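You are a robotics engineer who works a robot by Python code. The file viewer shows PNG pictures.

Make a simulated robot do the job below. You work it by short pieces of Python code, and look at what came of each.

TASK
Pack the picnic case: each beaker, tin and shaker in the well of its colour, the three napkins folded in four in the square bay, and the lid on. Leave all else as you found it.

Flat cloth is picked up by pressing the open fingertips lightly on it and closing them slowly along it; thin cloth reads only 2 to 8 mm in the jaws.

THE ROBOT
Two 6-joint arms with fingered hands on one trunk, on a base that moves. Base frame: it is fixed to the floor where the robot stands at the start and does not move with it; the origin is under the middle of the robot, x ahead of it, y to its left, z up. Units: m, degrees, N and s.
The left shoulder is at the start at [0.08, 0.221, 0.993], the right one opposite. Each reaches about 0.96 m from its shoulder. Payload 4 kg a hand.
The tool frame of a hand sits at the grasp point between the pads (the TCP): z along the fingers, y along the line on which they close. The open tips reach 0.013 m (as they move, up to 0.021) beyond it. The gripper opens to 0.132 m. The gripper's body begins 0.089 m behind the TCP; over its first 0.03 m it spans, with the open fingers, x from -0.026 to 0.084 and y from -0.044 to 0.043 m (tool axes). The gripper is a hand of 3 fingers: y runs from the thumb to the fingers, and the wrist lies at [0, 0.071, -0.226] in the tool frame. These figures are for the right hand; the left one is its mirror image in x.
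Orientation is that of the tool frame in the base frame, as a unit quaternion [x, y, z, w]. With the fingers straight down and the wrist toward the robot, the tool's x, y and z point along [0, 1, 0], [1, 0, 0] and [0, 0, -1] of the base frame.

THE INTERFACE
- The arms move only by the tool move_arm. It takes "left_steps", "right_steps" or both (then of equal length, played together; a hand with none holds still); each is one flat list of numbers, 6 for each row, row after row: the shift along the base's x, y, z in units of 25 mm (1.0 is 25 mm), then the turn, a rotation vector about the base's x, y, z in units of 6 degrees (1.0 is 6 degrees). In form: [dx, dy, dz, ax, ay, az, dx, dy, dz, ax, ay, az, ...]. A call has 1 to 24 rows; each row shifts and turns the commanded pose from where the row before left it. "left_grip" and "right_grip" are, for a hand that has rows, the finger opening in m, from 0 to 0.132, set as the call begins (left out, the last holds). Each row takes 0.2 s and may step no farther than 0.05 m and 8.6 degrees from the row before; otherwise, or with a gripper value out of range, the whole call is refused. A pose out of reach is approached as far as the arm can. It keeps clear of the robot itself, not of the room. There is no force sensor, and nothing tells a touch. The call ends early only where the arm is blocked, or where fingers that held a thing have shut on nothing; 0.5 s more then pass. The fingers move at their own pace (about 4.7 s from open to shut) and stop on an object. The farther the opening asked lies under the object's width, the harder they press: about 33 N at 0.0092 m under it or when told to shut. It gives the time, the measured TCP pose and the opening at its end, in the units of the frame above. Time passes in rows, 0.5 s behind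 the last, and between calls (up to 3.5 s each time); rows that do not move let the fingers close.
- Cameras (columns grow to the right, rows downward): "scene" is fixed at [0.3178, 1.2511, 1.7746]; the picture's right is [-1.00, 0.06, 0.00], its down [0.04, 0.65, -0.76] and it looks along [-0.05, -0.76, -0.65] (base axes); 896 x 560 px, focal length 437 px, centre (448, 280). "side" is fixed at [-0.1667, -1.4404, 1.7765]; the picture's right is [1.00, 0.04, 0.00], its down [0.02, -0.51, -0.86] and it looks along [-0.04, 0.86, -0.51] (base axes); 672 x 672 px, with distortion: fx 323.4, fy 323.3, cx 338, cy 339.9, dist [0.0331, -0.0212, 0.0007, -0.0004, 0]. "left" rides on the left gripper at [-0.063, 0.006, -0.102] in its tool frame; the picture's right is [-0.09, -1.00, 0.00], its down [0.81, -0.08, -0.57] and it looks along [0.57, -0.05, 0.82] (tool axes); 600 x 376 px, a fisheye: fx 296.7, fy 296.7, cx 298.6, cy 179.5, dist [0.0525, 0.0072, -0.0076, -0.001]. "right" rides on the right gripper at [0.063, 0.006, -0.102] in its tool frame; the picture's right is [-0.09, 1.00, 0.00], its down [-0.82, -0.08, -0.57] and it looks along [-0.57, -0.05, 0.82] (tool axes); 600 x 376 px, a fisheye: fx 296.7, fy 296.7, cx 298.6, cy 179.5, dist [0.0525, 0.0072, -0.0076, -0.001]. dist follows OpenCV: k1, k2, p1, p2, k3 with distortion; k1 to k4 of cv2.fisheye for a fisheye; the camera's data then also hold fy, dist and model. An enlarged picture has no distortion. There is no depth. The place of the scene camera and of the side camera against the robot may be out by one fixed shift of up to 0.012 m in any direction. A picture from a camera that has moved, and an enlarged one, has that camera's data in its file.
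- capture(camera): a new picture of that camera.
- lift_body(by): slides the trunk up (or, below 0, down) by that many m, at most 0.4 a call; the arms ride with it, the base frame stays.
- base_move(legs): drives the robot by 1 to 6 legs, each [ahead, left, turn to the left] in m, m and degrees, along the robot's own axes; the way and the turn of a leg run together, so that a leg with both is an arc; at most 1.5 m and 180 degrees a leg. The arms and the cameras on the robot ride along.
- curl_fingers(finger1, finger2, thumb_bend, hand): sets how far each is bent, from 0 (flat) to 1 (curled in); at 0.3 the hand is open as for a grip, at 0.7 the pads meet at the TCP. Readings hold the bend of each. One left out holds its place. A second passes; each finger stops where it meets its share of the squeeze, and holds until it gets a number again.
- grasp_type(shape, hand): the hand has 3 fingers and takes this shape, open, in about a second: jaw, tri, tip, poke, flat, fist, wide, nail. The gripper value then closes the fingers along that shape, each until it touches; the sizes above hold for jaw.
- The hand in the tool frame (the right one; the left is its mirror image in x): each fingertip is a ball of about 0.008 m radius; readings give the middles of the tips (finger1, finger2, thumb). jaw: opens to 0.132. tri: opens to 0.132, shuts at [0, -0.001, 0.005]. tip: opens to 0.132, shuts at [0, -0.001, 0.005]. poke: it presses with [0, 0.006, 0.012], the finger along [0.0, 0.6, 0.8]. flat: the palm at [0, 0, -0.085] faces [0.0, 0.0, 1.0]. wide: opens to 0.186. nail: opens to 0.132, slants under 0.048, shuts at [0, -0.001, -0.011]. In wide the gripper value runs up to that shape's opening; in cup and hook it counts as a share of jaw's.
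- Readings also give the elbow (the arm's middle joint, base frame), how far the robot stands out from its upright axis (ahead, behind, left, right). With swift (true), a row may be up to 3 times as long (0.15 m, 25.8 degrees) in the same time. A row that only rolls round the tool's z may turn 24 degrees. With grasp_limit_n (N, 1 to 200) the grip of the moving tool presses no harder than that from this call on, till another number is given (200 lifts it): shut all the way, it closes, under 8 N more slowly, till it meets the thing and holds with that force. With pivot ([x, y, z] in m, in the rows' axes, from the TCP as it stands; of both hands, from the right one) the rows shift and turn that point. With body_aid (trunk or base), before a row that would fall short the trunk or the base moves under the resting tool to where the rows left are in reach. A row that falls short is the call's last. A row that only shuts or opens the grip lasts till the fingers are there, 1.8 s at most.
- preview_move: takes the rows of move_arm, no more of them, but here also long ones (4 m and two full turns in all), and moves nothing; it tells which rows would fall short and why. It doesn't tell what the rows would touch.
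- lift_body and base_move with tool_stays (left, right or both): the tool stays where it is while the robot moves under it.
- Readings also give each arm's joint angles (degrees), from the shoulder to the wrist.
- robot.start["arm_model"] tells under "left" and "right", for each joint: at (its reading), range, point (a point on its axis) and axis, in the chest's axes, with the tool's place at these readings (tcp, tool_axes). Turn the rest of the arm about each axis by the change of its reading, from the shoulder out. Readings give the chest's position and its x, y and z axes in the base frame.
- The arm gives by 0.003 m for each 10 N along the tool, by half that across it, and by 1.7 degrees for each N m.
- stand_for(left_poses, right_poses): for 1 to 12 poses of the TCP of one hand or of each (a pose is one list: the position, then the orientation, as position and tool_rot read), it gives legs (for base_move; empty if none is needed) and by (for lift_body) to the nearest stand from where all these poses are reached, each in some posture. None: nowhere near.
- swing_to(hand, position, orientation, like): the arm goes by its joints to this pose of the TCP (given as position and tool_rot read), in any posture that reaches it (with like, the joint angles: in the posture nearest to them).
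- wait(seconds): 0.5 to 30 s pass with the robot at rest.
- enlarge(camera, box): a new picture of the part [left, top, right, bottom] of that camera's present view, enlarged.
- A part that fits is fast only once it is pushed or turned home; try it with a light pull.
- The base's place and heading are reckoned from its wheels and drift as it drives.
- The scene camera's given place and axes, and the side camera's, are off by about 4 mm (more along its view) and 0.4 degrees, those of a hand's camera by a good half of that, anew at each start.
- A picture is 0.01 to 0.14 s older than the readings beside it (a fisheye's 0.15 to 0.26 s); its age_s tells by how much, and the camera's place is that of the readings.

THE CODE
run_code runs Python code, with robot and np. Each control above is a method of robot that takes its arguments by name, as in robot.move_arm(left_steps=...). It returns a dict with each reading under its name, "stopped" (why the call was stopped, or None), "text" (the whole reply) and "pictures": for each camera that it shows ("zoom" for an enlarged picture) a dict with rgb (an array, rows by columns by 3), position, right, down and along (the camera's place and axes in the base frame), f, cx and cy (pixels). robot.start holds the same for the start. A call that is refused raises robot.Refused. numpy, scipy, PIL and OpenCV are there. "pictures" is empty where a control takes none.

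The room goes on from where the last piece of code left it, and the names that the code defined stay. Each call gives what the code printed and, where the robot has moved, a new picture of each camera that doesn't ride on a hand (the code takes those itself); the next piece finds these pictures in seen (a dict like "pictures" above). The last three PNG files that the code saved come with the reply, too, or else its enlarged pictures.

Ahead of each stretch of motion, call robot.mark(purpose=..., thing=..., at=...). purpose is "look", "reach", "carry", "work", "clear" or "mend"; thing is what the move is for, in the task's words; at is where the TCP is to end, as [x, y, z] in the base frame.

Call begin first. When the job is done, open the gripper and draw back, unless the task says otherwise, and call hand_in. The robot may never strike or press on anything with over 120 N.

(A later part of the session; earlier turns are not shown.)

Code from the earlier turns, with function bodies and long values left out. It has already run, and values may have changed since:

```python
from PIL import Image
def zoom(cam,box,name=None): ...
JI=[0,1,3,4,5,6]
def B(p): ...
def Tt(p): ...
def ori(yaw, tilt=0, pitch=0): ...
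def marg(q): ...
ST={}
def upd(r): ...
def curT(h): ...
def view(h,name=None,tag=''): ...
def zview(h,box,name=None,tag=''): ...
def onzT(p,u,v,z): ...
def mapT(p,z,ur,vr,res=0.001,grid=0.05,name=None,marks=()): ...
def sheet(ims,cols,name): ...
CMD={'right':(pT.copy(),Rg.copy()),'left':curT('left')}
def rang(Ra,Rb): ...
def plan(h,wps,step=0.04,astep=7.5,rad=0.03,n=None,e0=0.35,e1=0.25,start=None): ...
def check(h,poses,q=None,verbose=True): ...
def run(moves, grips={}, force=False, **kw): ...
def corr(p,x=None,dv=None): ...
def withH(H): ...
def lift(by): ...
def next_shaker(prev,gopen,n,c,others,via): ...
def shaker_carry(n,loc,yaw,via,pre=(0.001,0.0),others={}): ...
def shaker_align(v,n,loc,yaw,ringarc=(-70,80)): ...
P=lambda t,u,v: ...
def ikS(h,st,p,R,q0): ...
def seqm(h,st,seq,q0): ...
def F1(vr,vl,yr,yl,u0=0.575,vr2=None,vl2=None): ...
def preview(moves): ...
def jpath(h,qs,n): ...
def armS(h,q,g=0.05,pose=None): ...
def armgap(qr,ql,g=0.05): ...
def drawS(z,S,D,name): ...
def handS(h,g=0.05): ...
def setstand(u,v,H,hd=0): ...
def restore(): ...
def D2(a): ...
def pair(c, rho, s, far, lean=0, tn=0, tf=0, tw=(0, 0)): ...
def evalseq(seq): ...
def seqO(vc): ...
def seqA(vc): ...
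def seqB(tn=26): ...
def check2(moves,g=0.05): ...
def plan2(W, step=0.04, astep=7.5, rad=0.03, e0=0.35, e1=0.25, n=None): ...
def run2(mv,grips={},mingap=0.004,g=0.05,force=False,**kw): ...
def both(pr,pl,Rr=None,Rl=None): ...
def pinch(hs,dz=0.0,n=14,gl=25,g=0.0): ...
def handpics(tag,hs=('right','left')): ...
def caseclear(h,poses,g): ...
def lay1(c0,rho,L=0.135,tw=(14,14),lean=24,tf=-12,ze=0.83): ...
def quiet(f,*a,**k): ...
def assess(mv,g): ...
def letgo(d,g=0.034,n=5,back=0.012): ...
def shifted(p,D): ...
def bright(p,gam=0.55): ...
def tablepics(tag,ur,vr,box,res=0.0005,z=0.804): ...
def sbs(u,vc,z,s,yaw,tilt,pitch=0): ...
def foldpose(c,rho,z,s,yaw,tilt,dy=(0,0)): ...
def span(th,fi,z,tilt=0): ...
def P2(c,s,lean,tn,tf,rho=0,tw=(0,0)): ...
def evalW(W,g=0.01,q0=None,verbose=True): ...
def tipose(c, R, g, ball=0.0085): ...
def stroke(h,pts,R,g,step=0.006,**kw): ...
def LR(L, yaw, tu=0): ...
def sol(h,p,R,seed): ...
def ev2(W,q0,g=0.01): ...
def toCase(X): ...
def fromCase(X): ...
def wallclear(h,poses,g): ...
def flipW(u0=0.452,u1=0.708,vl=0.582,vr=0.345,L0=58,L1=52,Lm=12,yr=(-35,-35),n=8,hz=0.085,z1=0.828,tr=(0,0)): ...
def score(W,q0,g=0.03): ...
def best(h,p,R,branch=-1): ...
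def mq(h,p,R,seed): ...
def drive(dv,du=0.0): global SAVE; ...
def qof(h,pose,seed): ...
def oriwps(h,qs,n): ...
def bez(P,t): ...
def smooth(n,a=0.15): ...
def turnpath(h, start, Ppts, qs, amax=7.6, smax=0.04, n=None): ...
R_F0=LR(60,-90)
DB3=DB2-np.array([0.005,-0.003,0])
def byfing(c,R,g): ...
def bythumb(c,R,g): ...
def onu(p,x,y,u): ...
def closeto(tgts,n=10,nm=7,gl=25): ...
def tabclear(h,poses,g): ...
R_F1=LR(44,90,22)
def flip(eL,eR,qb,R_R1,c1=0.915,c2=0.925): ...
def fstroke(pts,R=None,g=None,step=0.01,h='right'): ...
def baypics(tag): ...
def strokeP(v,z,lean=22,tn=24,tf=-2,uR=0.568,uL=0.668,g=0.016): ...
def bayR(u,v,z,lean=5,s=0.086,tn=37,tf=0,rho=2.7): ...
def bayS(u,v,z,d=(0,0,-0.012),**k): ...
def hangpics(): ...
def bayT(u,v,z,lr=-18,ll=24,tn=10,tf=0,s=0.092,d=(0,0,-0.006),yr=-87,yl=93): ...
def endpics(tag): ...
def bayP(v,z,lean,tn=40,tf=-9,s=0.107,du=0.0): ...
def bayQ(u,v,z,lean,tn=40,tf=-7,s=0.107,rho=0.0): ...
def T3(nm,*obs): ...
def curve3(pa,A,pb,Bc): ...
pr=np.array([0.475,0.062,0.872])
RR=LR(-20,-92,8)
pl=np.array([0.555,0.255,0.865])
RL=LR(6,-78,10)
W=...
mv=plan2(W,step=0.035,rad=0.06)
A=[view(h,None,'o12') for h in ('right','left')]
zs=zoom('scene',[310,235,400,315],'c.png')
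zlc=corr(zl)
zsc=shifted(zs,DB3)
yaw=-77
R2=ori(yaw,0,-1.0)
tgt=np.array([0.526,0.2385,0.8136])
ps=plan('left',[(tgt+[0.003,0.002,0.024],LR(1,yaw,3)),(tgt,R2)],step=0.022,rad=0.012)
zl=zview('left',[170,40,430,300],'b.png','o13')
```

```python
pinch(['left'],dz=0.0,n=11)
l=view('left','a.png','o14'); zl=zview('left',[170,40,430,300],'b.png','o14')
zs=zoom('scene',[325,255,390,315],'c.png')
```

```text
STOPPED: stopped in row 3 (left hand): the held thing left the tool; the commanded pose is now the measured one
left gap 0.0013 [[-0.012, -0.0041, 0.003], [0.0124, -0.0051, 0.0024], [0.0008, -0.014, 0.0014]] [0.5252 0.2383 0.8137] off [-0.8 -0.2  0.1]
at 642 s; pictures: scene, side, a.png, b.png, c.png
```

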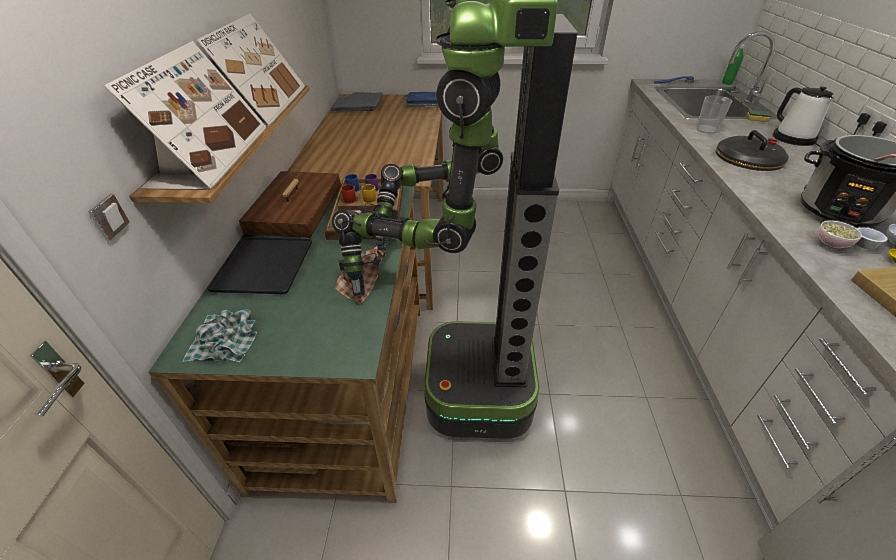

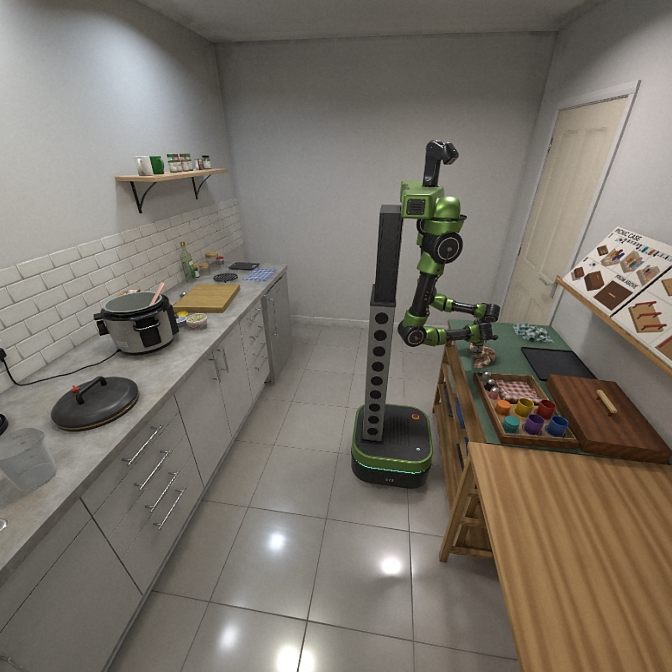

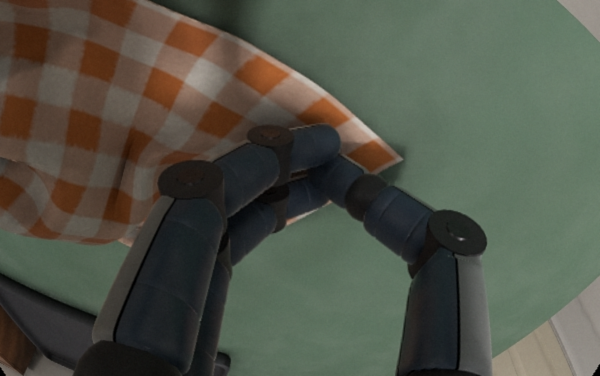

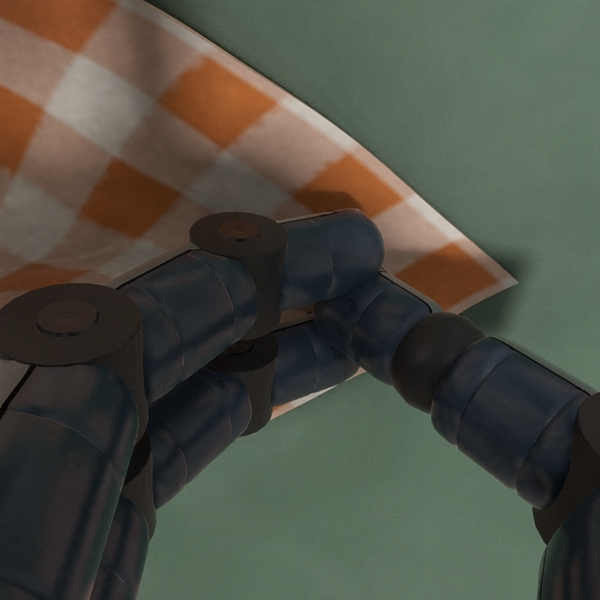

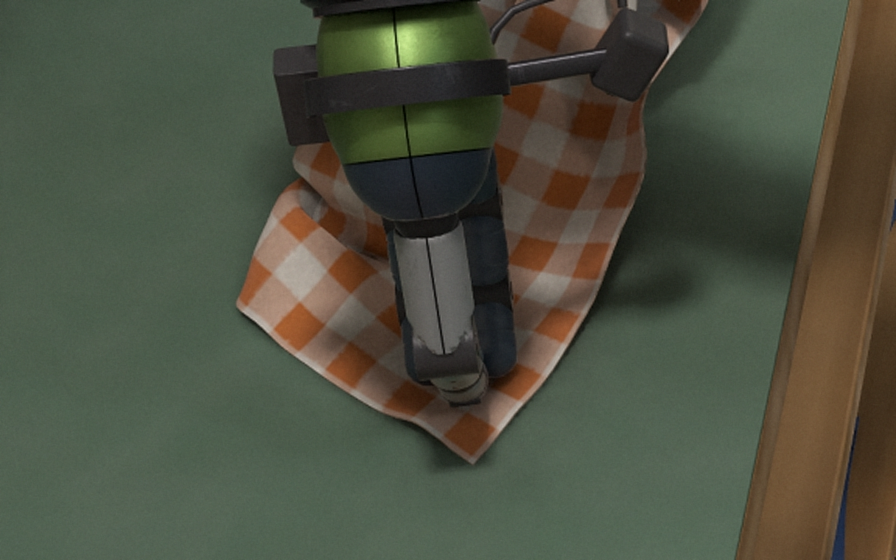

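```python
CMD['left']=curT('left')
print(onzT(corr(zl),517,283,0.806))
R3=ori(-77,0,-2.6); d=D2(-77); t0=np.array([0.5255,0.2395,0.8136])
robot.mark(purpose='mend',thing='orange napkin, slipped corner',at=B(t0+d*0.022).tolist())
up=CMD['left'][0]+[0,0,0.007]
ps=[(up,R3)]*1+[(np.r_[t0[:2],0.8205],R3)]*5+[(np.r_[t0[:2],0.817],R3),(t0,R3),(t0,R3)]
run({'left':ps},{'left':0.04},force=True)
print(ST['left_fingertips'])
ps=[(t0+d*0.0044*(i+1),R3) for i in range(5)]
run({'left':ps},{},force=True)
print(ST['left_fingertips'])
l=view('left','a.png','o15'); zl=zview('left',[170,40,430,300],'b.png','o15')
zs=zoom('scene',[325,255,390,315],'c.png')
```

```text
[0.5135 0.2827 0.806 ]
left 9 rows err 0.0000 marg 8 shelf/table/wall [0.265 0.085 0.434] q [ -15.   -1.   90.  -34. -106.  -67.] maxdq 1
  left at [0.5252 0.2396 0.8155] off [-0.3  0.1  1.9] 0.3 deg gap 0.0405 H 1.4604
[[-0.0123, 0.0281, 0.0052], [0.0114, 0.0276, 0.0045], [-0.0001, -0.0286, 0.0044]]
left 5 rows err 0.0001 marg 8 shelf/table/wall [0.262 0.085 0.428] q [ -18.    1.   88.  -33. -107.  -64.] maxdq 1
  left at [0.5311 0.2176 0.8135] off [ 0.6 -0.5 -0.1] 0.1 deg gap 0.0306 H 1.4603
[[-0.0122, 0.0182, 0.0029], [0.0122, 0.0178, 0.0027], [-0.0001, -0.0199, 0.0012]]
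at 646 s; pictures: scene, side, a.png, b.png, c.png
```

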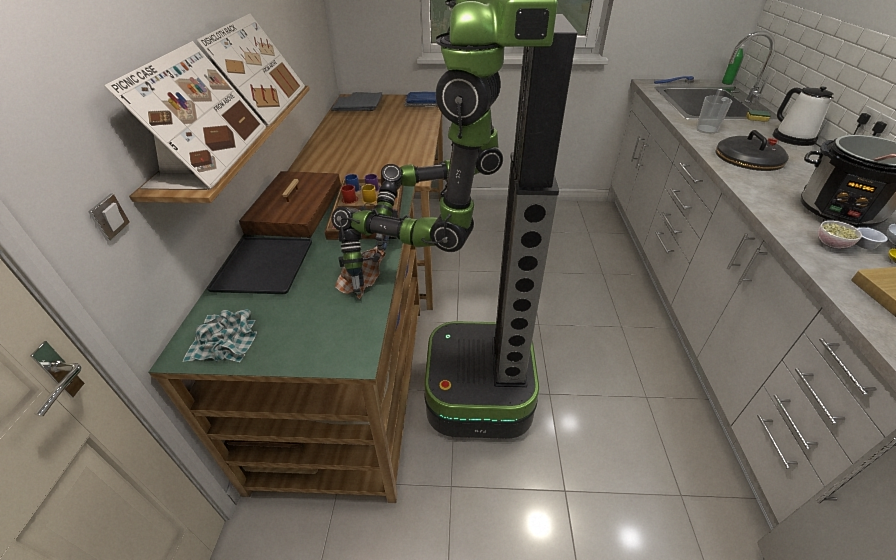

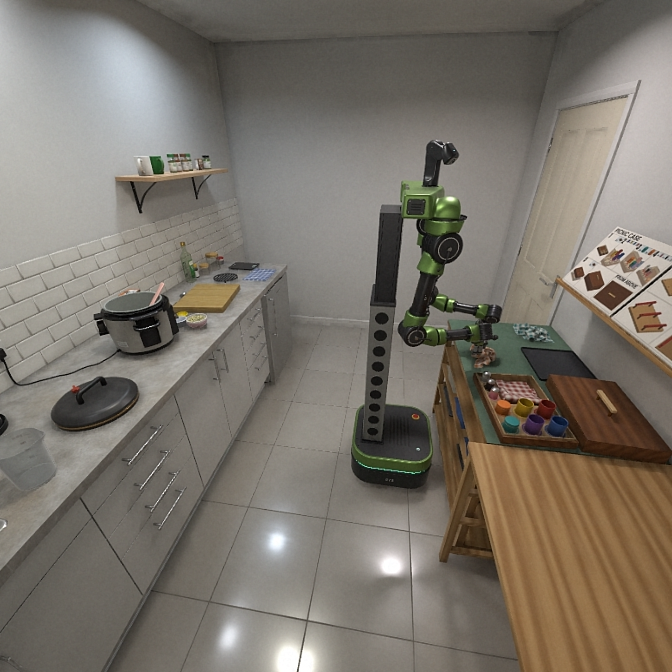

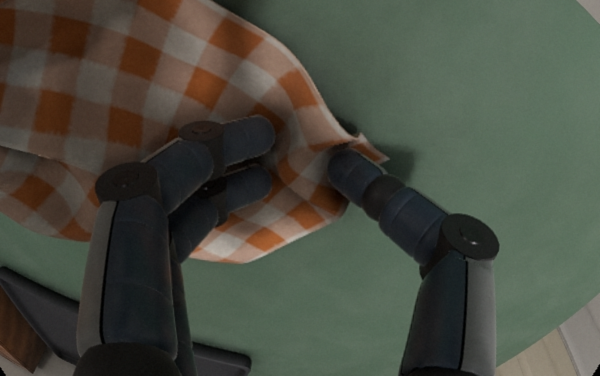

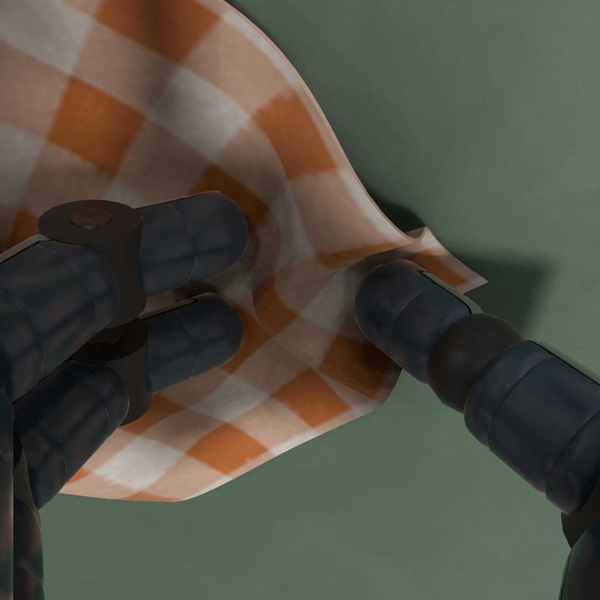

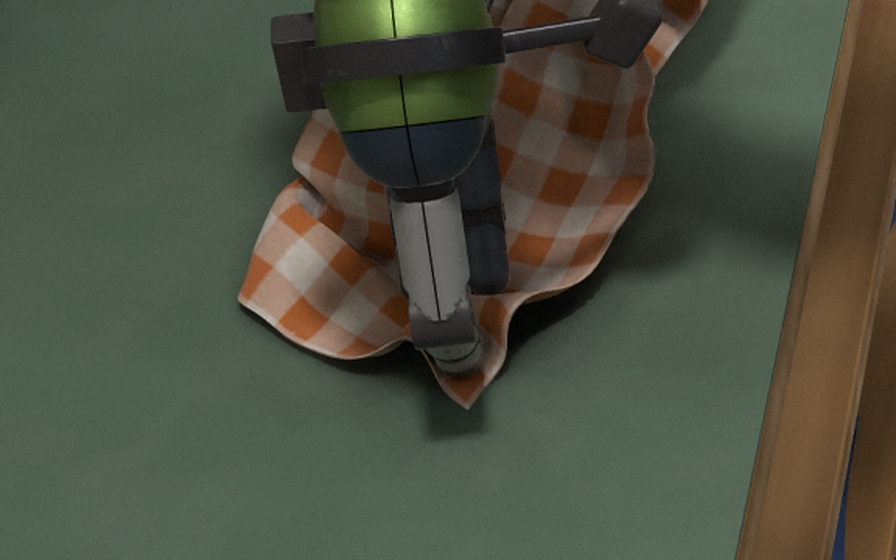

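```python
CMD['left']=(CMD['left'][0],ori(-77,0,-2.0))
p0=CMD['left'][0]; Rr=CMD['left'][1]; CMD['left']=(p0,R3)
ps=[(p0+[0,0,-0.0022],Rr)]*8
try: run({'left':ps},{'left':0.0},force=True,grasp_limit_n=25)
except RuntimeError as e: print('ERR',e)
print(ST['left_fingertips'])
l=view('left','a.png','o16'); zl=zview('left',[170,40,430,300],'b.png','o16')
zs=zoom('scene',[325,255,390,315],'c.png')
```

```text
left 8 rows err 0.0000 marg 8 shelf/table/wall [0.262 0.083 0.428] q [ -18.    1.   88.  -34. -107.  -64.] maxdq 0
  left at [0.5304 0.2178 0.8125] off [-0.  -0.2  1.1] 0.3 deg gap 0.0081 H 1.4604
[[-0.0123, 0.0042, 0.003], [0.0122, 0.0048, 0.0031], [-0.0002, -0.0064, 0.0]]
at 648 s; pictures: scene, side, a.png, b.png, c.png
```

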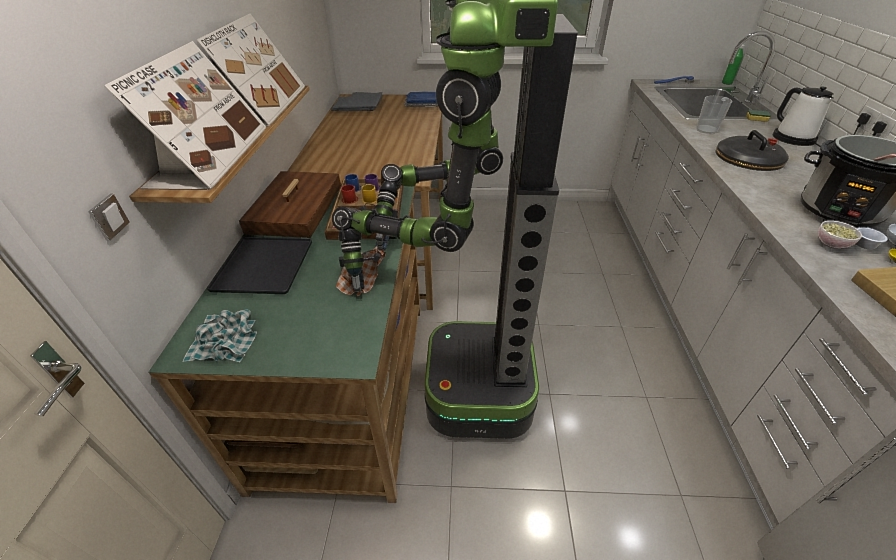

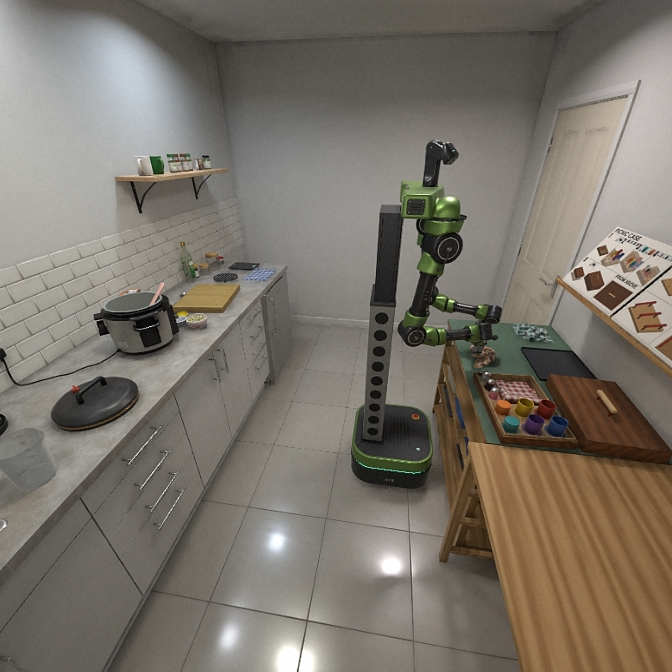

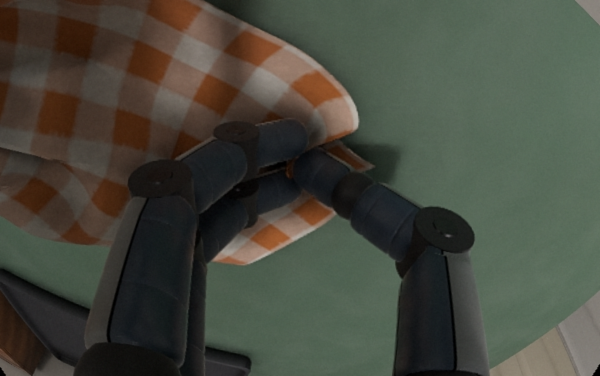

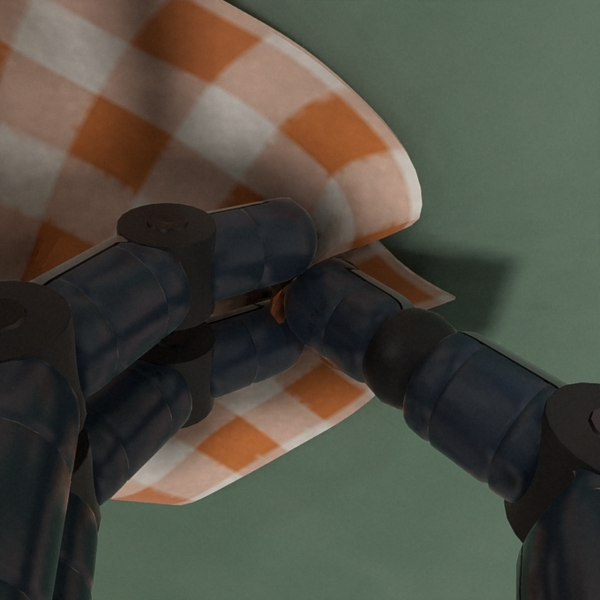

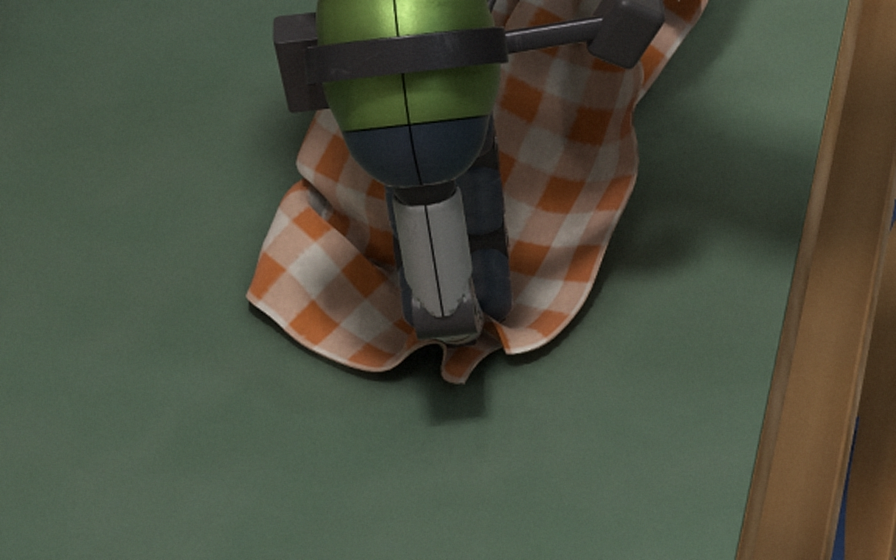

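```python
W=[{'right':(np.array([0.477,0.07,0.895]),LR(-19,-92,9)),'left':(np.array([0.555,0.222,0.865]),LR(8,-82,8))},
   {'right':(np.array([0.482,0.11,0.95]),LR(-18,-90,12)),'left':(np.array([0.645,0.205,0.935]),LR(26,-98,12))},
   {'right':(np.array([0.487,0.15,0.985]),LR(-18,-90,14)),'left':(np.array([0.69,0.16,0.985]),LR(38,-112,12))}]
mv=plan2(W,step=0.03,rad=0.05)
print([round(float(np.linalg.norm(a[0]-b[0])),3) for a,b in zip(mv['right'],mv['left'])])
robot.mark(purpose='work',thing='orange napkin, spread by two corners',at=B([0.69,0.16,0.985]).tolist())
run2(mv,{},g=0.01)
A=[view(h,None,'o17') for h in ('right','left')]; sheet([Image.fromarray(a['rgb']) for a in A],2,'a.png')
zs=zoom('scene',[280,190,420,300],'b.png'); zd=zoom('side',[450,290,550,390],'c.png')
```

```text
[0.175, 0.174, 0.172, 0.172, 0.175, 0.18, 0.185, 0.19, 0.195, 0.2, 0.203]
right 11 rows err 0.0001 marg 27 shelf/table/wall [0.304 0.141 0.484] q [-36.  -9. 120.  39. -65. 121.] maxdq 3
left 11 rows err 0.0000 marg 8 shelf/table/wall [0.157 0.095 0.325] q [ -5.  11. 101.  -4. -89. -96.] maxdq 6
arm gap 0.054 at row 10 (np.int64(45), np.int64(72))
right 11 rows err 0.0001 marg 27 shelf/table/wall [0.304 0.141 0.484] q [-36.  -9. 120.  39. -65. 121.] maxdq 3
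left 11 rows err 0.0000 marg 8 shelf/table/wall [0.157 0.095 0.325] q [ -5.  11. 101.  -4. -89. -96.] maxdq 6
  right at [0.4876 0.1498 0.9849] off [ 0.6 -0.2 -0.1] 0.8 deg gap 0.0 H 1.4604
  left at [0.6896 0.1604 0.9846] off [-0.4  0.4 -0.4] 0.2 deg gap 0.0068 H 1.4604
at 651 s; pictures: scene, side, a.png, b.png, c.png
```

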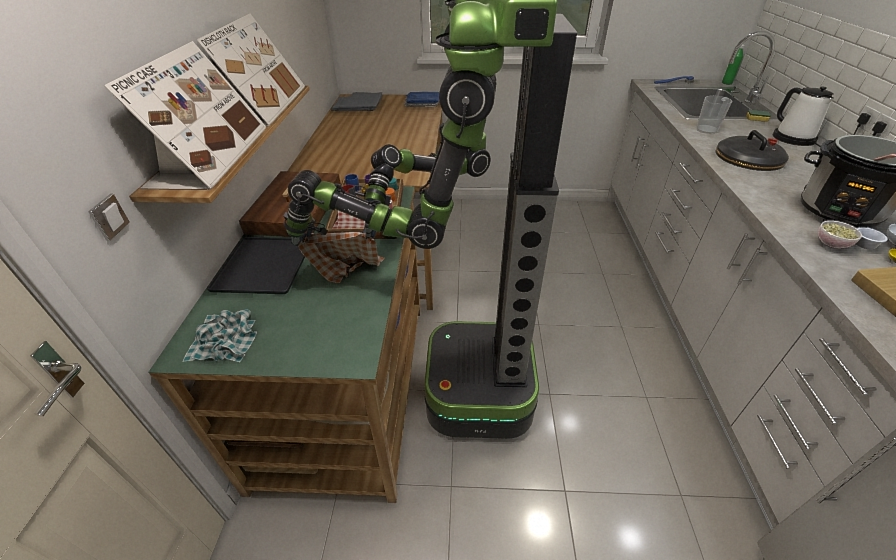

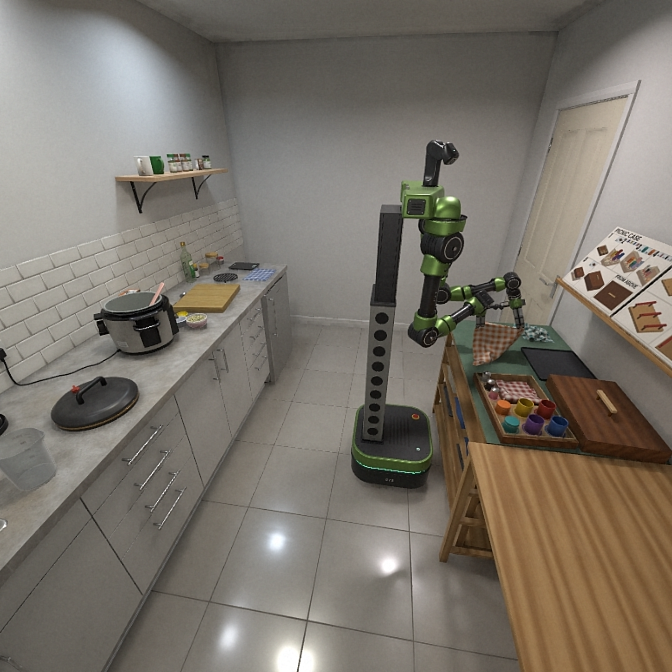

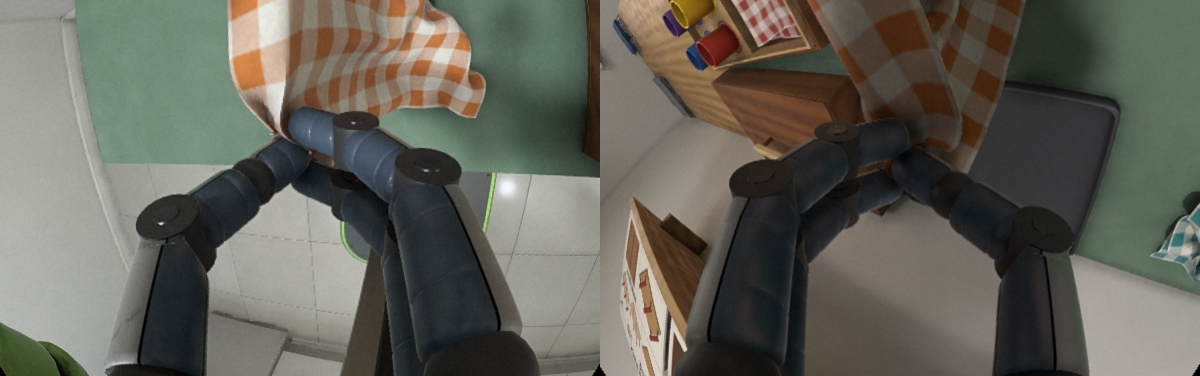

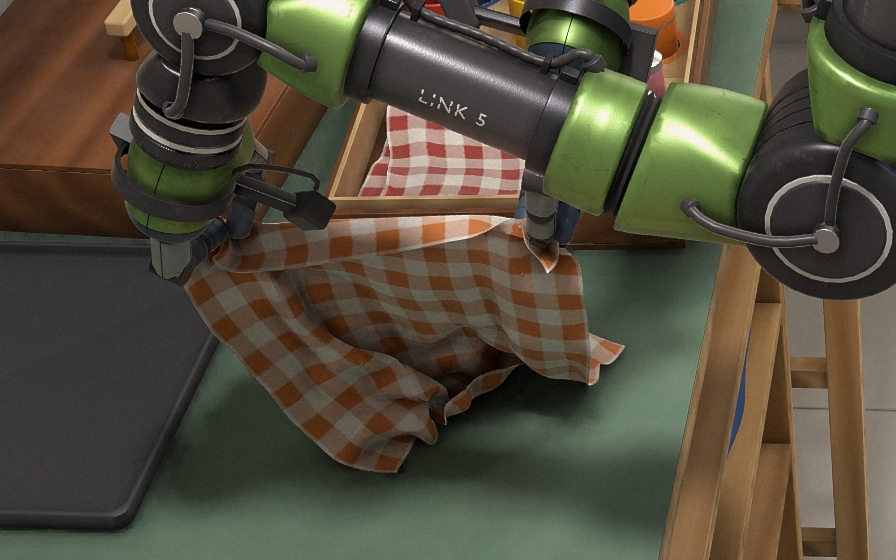

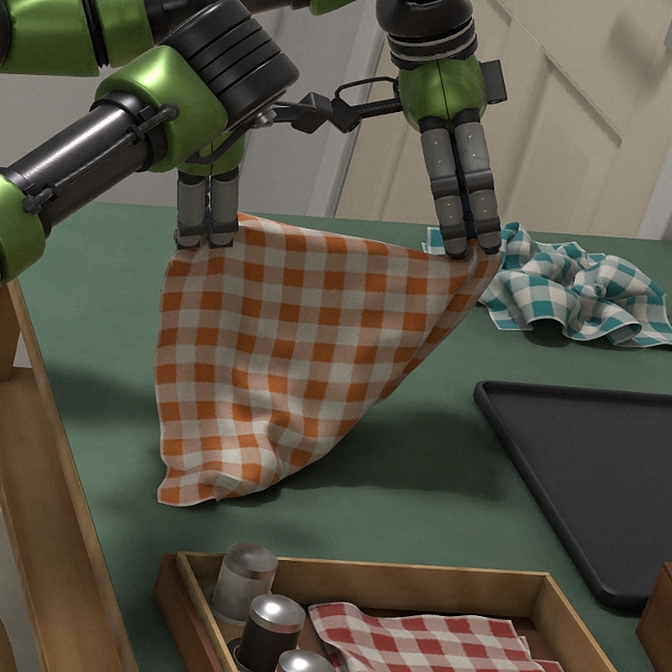

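```python
q0={h:np.array(ST[h+'_joint angles']) for h in CMD}
RR=LR(-18,-90,14); RL=LR(38,-112,12)
q=q0
for vb in (0.242,0.35,0.45,0.55):
    setstand(0.112,vb,1.585,0.6); print(vb,end=' ')
    q=ev2([{'right':(np.array([0.487,0.34,1.11]),RR),'left':(np.array([0.69,0.35,1.11]),RL)}],q)
print('lay at H=1.585 / 1.48')
for H in (1.585,1.52):
    setstand(0.116,0.55,H,0.6)
    q2=ev2([{'right':(np.array([0.472,v,z]),LR(-15,-90,tu)),'left':(np.array([0.675,v-0.008,z]),LR(L,-112,tl))} for v,z,L,tu,tl in ((0.37,1.03,36,14,12),(0.43,0.95,30,12,12),(0.5,0.88,22,8,10),(0.57,0.82,12,0,5))],q)
restore()
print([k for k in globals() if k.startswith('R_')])
print(R_F0.round(2),R_F1.round(2))
```

```text
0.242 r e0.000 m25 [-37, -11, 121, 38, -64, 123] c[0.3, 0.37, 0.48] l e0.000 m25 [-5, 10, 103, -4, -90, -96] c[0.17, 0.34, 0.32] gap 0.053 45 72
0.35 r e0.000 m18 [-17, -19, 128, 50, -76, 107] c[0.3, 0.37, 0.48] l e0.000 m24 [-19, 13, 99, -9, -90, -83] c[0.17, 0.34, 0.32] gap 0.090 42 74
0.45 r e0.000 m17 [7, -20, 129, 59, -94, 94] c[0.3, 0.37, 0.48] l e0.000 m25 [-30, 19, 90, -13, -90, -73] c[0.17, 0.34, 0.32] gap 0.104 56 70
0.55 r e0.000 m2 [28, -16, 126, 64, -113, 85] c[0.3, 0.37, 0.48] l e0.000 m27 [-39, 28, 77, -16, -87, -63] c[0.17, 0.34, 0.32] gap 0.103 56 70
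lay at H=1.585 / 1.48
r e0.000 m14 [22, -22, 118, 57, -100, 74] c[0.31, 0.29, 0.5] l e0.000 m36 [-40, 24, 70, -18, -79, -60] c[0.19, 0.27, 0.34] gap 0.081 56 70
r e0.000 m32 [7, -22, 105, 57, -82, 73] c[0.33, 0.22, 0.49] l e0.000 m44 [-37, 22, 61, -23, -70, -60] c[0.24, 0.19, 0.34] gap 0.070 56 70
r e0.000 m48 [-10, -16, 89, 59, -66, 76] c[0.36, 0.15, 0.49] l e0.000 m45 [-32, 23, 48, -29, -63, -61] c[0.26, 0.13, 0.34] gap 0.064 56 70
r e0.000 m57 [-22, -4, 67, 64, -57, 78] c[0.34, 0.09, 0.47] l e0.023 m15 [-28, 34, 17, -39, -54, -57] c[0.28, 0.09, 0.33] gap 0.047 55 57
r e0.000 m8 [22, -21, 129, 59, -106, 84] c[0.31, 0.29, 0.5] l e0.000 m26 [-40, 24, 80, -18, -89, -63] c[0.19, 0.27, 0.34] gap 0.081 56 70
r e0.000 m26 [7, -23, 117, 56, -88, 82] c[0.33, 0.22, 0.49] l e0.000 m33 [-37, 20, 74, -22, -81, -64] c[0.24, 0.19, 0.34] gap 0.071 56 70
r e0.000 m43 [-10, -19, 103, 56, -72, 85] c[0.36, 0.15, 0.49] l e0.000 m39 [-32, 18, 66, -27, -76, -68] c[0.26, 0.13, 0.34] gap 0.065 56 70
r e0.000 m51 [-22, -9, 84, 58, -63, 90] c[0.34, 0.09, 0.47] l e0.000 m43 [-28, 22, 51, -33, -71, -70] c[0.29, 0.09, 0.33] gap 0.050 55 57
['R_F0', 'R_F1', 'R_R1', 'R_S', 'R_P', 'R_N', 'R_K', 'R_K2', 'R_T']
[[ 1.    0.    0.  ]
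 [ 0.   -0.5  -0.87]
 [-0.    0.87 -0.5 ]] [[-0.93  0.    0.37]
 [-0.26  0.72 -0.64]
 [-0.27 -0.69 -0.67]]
at 651 s; pictures: none, as the robot has not moved
```

```python
def flipcheck(ub,vb,H):
    setstand(ub,vb,H,0.6)
    m0,qa=mq('left',[0.465,0.59,0.795],LR(60,-90),[0,0,0,90,-20,-80,-90]); m1,qb=mq('left',[0.725,0.58,0.815],LR(44,90,22),[0,20,0,60,60,-80,60])
    st=(np.array([0.465,0.585,0.80]),LR(60,-90))
    try:
        ps=turnpath('left',st,[[0.472,0.58,0.915],[0.712,0.58,0.925],[0.725,0.58,0.815]],[qa,qb])
        Q,E,C=check('left',ps,qa,False); print(ub,vb,H,m0,m1,'path',len(ps),'err %.4f'%E,'marg',int(min(marg(q) for q in Q)),C.round(2),qa[JI].round(),qb[JI].round())
    except Exception as e: print('x',e)
    restore()
for vb in (0.48,0.52,0.571):
    for H in (1.48,1.53): flipcheck(0.116,vb,H)
```

```text
0.116 0.48 1.48 37 -1 path 28 err 0.0570 marg 8 [0.39 0.08 0.27] [   9.  -12.   85.   20.  -77. -105.] [  9.  33.  13.  92. -82.  30.]
0.116 0.48 1.53 46 -1 path 28 err 0.0376 marg 26 [0.39 0.09 0.29] [   9.   -8.   72.   21.  -69. -109.] [  9.  24.  26.  92. -81.  35.]
0.116 0.52 1.48 40 13 path 28 err 0.0006 marg 12 [0.39 0.08 0.26] [  1. -12.  85.  21. -75. -98.] [  4.  31.  16.  96. -78.  31.]
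0.116 0.52 1.53 48 -1 path 28 err 0.0363 marg 0 [0.39 0.09 0.29] [   1.   -8.   72.   22.  -66. -101.] [  4.  24.  26.  96. -77.  34.]
0.116 0.571 1.48 43 10 path 28 err 0.0001 marg 10 [0.39 0.08 0.26] [ -9. -12.  85.  21. -71. -88.] [ -3.  33.  12. 101. -74.  28.]
0.116 0.571 1.53 52 -1 path 28 err 0.0342 marg 25 [0.39 0.09 0.29] [ -9.  -8.  72.  22. -63. -91.] [ -3.  23.  27. 100. -72.  33.]
at 651 s; pictures: none, as the robot has not moved
```

```python
robot.mark(purpose='carry',thing='orange napkin, hung by two corners',at=B([0.684,0.16,1.11]).tolist())
run2({'left':plan('left',[(CMD['left'][0]+[-0.007,0,0],CMD['left'][1])],n=2)},{},g=0.01)
lift(0.124); SAVE={k:ST[k] for k in ('chest position','chest axes')}
A=[view(h,None,'o18') for h in ('right','left')]; sheet([Image.fromarray(a['rgb']) for a in A],2,'a.png')
zs=zoom('scene',[270,160,420,290],'b.png'); zd=zoom('side',[450,270,555,385],'c.png')
print(ST['left_finger_gap'],ST['right_finger_gap'])
```

```text
left 2 rows err 0.0000 marg 25 shelf/table/wall [0.161 0.22  0.329] q [ -5.  10. 103.  -4. -90. -96.] maxdq 1
arm gap 0.054 at row 0 (np.int64(45), np.int64(72))
left 2 rows err 0.0000 marg 25 shelf/table/wall [0.161 0.22  0.329] q [ -5.  10. 103.  -4. -90. -96.] maxdq 1
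  left at [0.6832 0.1603 0.9853] off [0.2 0.3 0.3] 0.3 deg gap 0.0068 H 1.4604
right off [ 0.3  0.5 -0.8]
left off [-0.3  0.2 -1.4]
0.0068 0.0
at 656 s; pictures: scene, side, a.png, b.png, c.png
```

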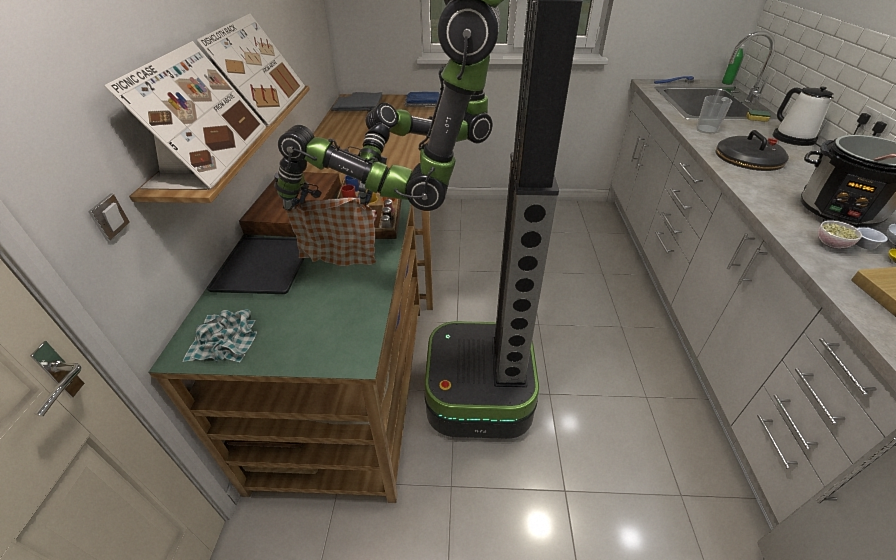

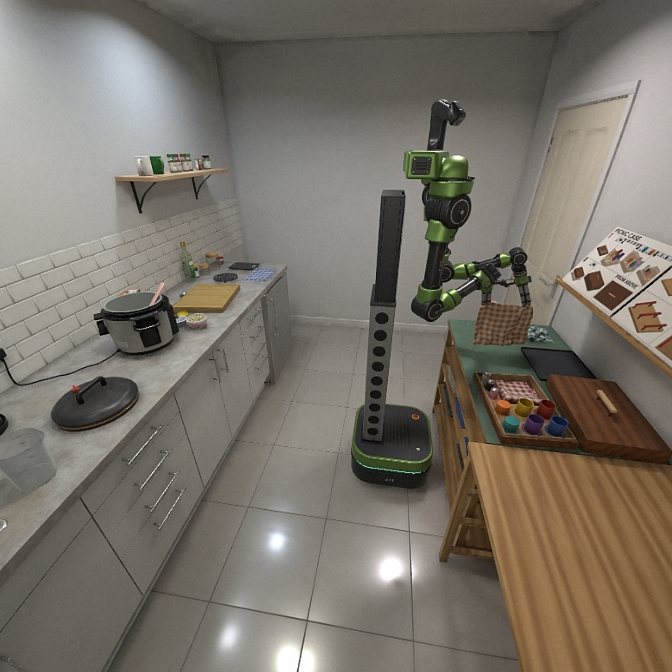

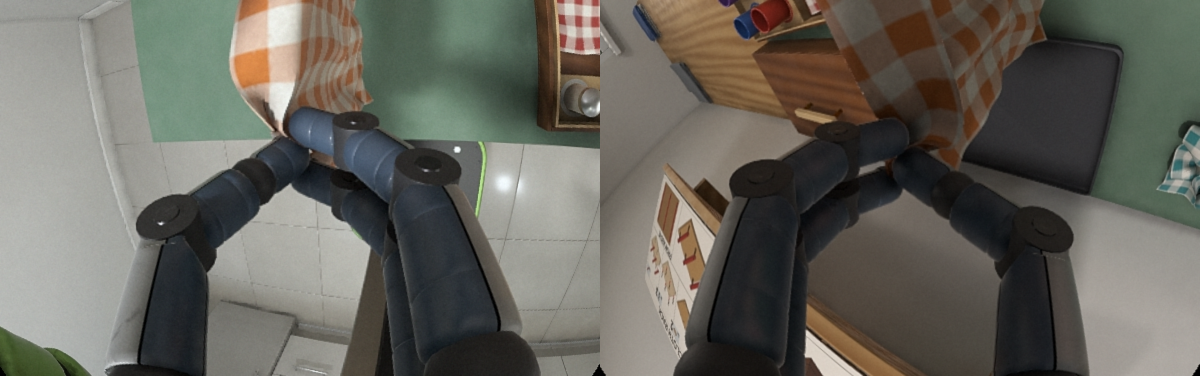

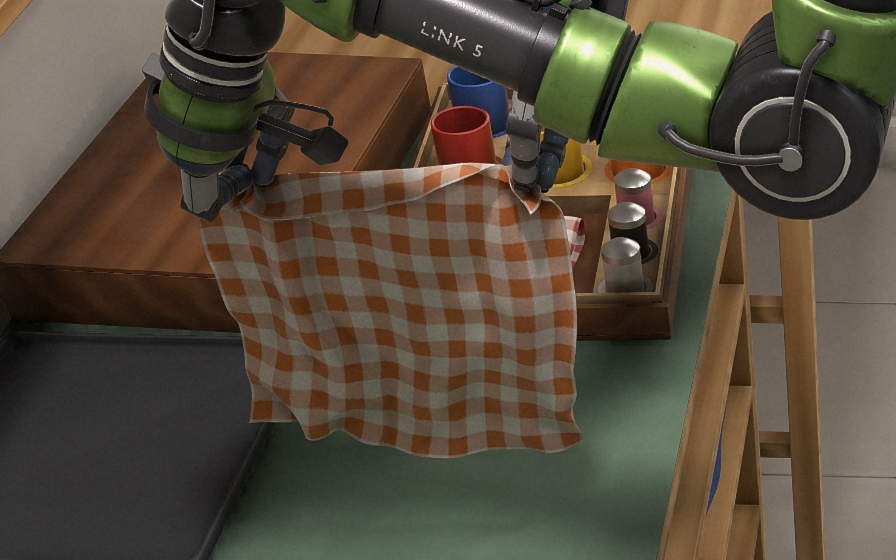

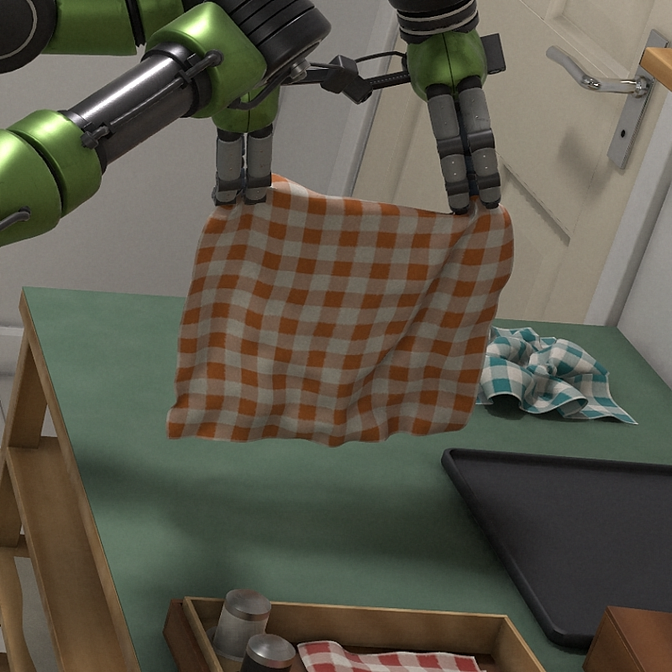

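```python
robot.mark(purpose='carry',thing='orange napkin, to the table end',at=B([0.684,0.36,1.11]).tolist())
drive(0.195,0.008)
b0={h:curT(h) for h in CMD}
r=upd(robot.base_move(legs=[[0.004,0.265,0.0]],tool_stays='both'))
for h in CMD: CMD[h]=curT(h); print(h,CMD[h][0].round(4),(CMD[h][0]-b0[h][0]).round(4),rang(CMD[h][1],b0[h][1]),ST[h+'_finger_gap'],ST[h+'_joint angles'])
SAVE={k:ST[k] for k in ('chest position','chest axes')}; print(Tt(ST['chest position']),ST['robot x, y, heading'])
A=[view(h,None,'o19') for h in ('right','left')]; sheet([Image.fromarray(a['rgb']) for a in A],2,'a.png')
zs=zoom('scene',[230,200,410,390],'b.png')
```

```text
[0.1343, 0.2376, -5.9] [0.1114 0.2509 1.5844] {'right': [0.496, 0.345, 1.109], 'left': [0.691, 0.355, 1.109]}
right [0.496  0.3513 1.1092] [0.0005 0.0062 0.0002] 0.41321402820144304 0.0 [18.6, -17.0, 0.0, 127.4, 61.9, -105.3, 89.2]
left [0.6919 0.3627 1.1089] [0.0009 0.008  0.0003] 0.443586467043778 0.0068 [-35.4, 23.2, 0.0, 84.1, -15.1, -89.0, -66.8]
[0.1137 0.5177 1.5844] [0.1634, 0.505, -5.3]
at 665 s; pictures: scene, side, a.png, b.png
```

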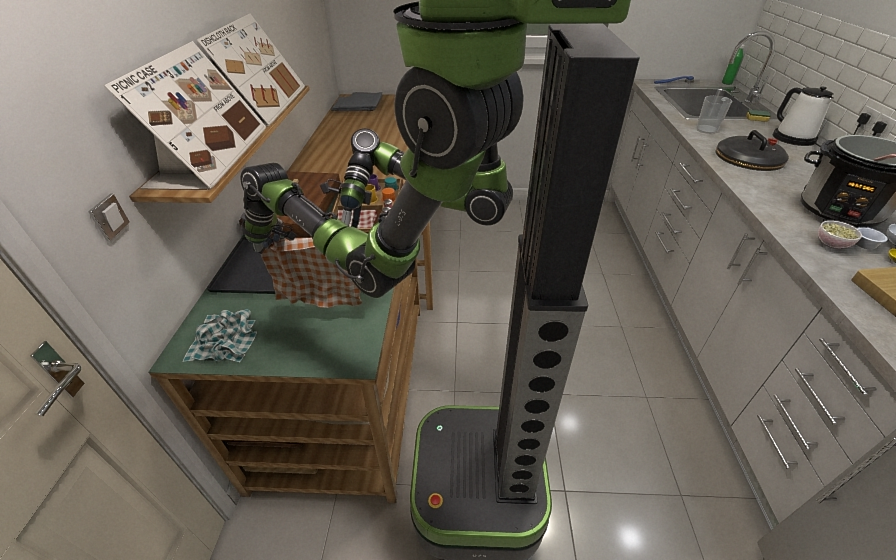

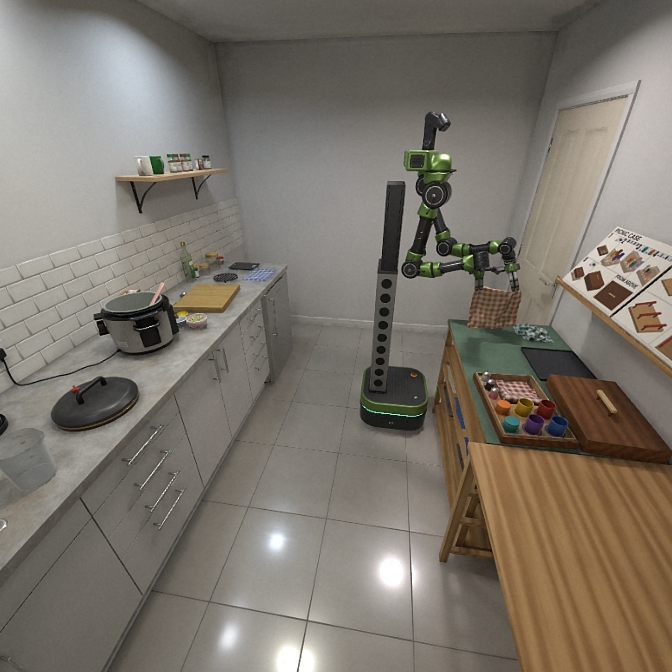

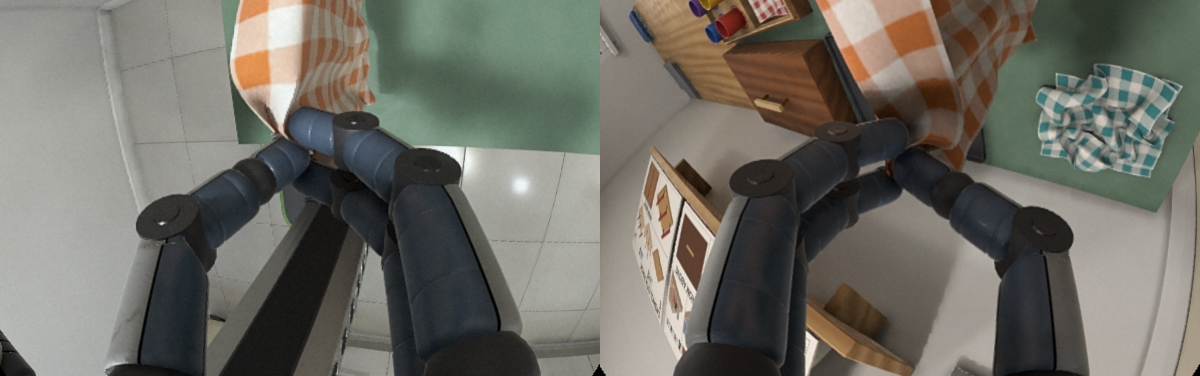

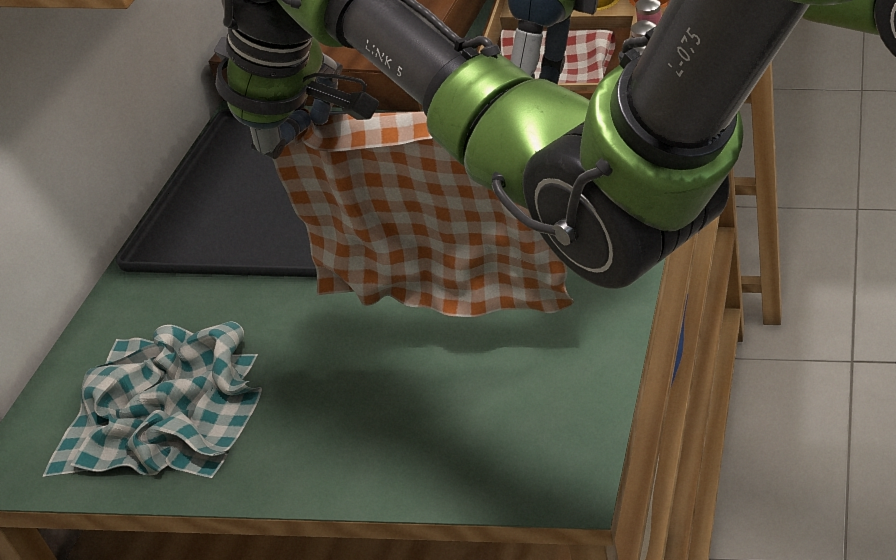

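```python
rc=corr(A[0]); lc=corr(A[1])
z1=zview('right',[200,100,280,180],None,'e'); z2=zview('left',[520,150,600,230],None,'e')
sheet([Image.fromarray(z1['rgb']),Image.fromarray(z2['rgb'])],2,'a.png')
print(onzT(rc,238,144,0.80),onzT(rc,223,0,0.80),onzT(rc,599,155,0.80),onzT(lc,557,211,0.80))
m=mapT(lc,0.803,(0.72,1.06),(0.26,0.62),res=0.0005,grid=0.05,name='b.png')
```

```text
[0.4188 0.5681 0.8   ] [0.6521 0.5634 0.8   ] [ 0.4198 -0.0019  0.8   ] [1.0404 0.5757 0.8   ]
at 665 s; pictures: a.png, b.png
```

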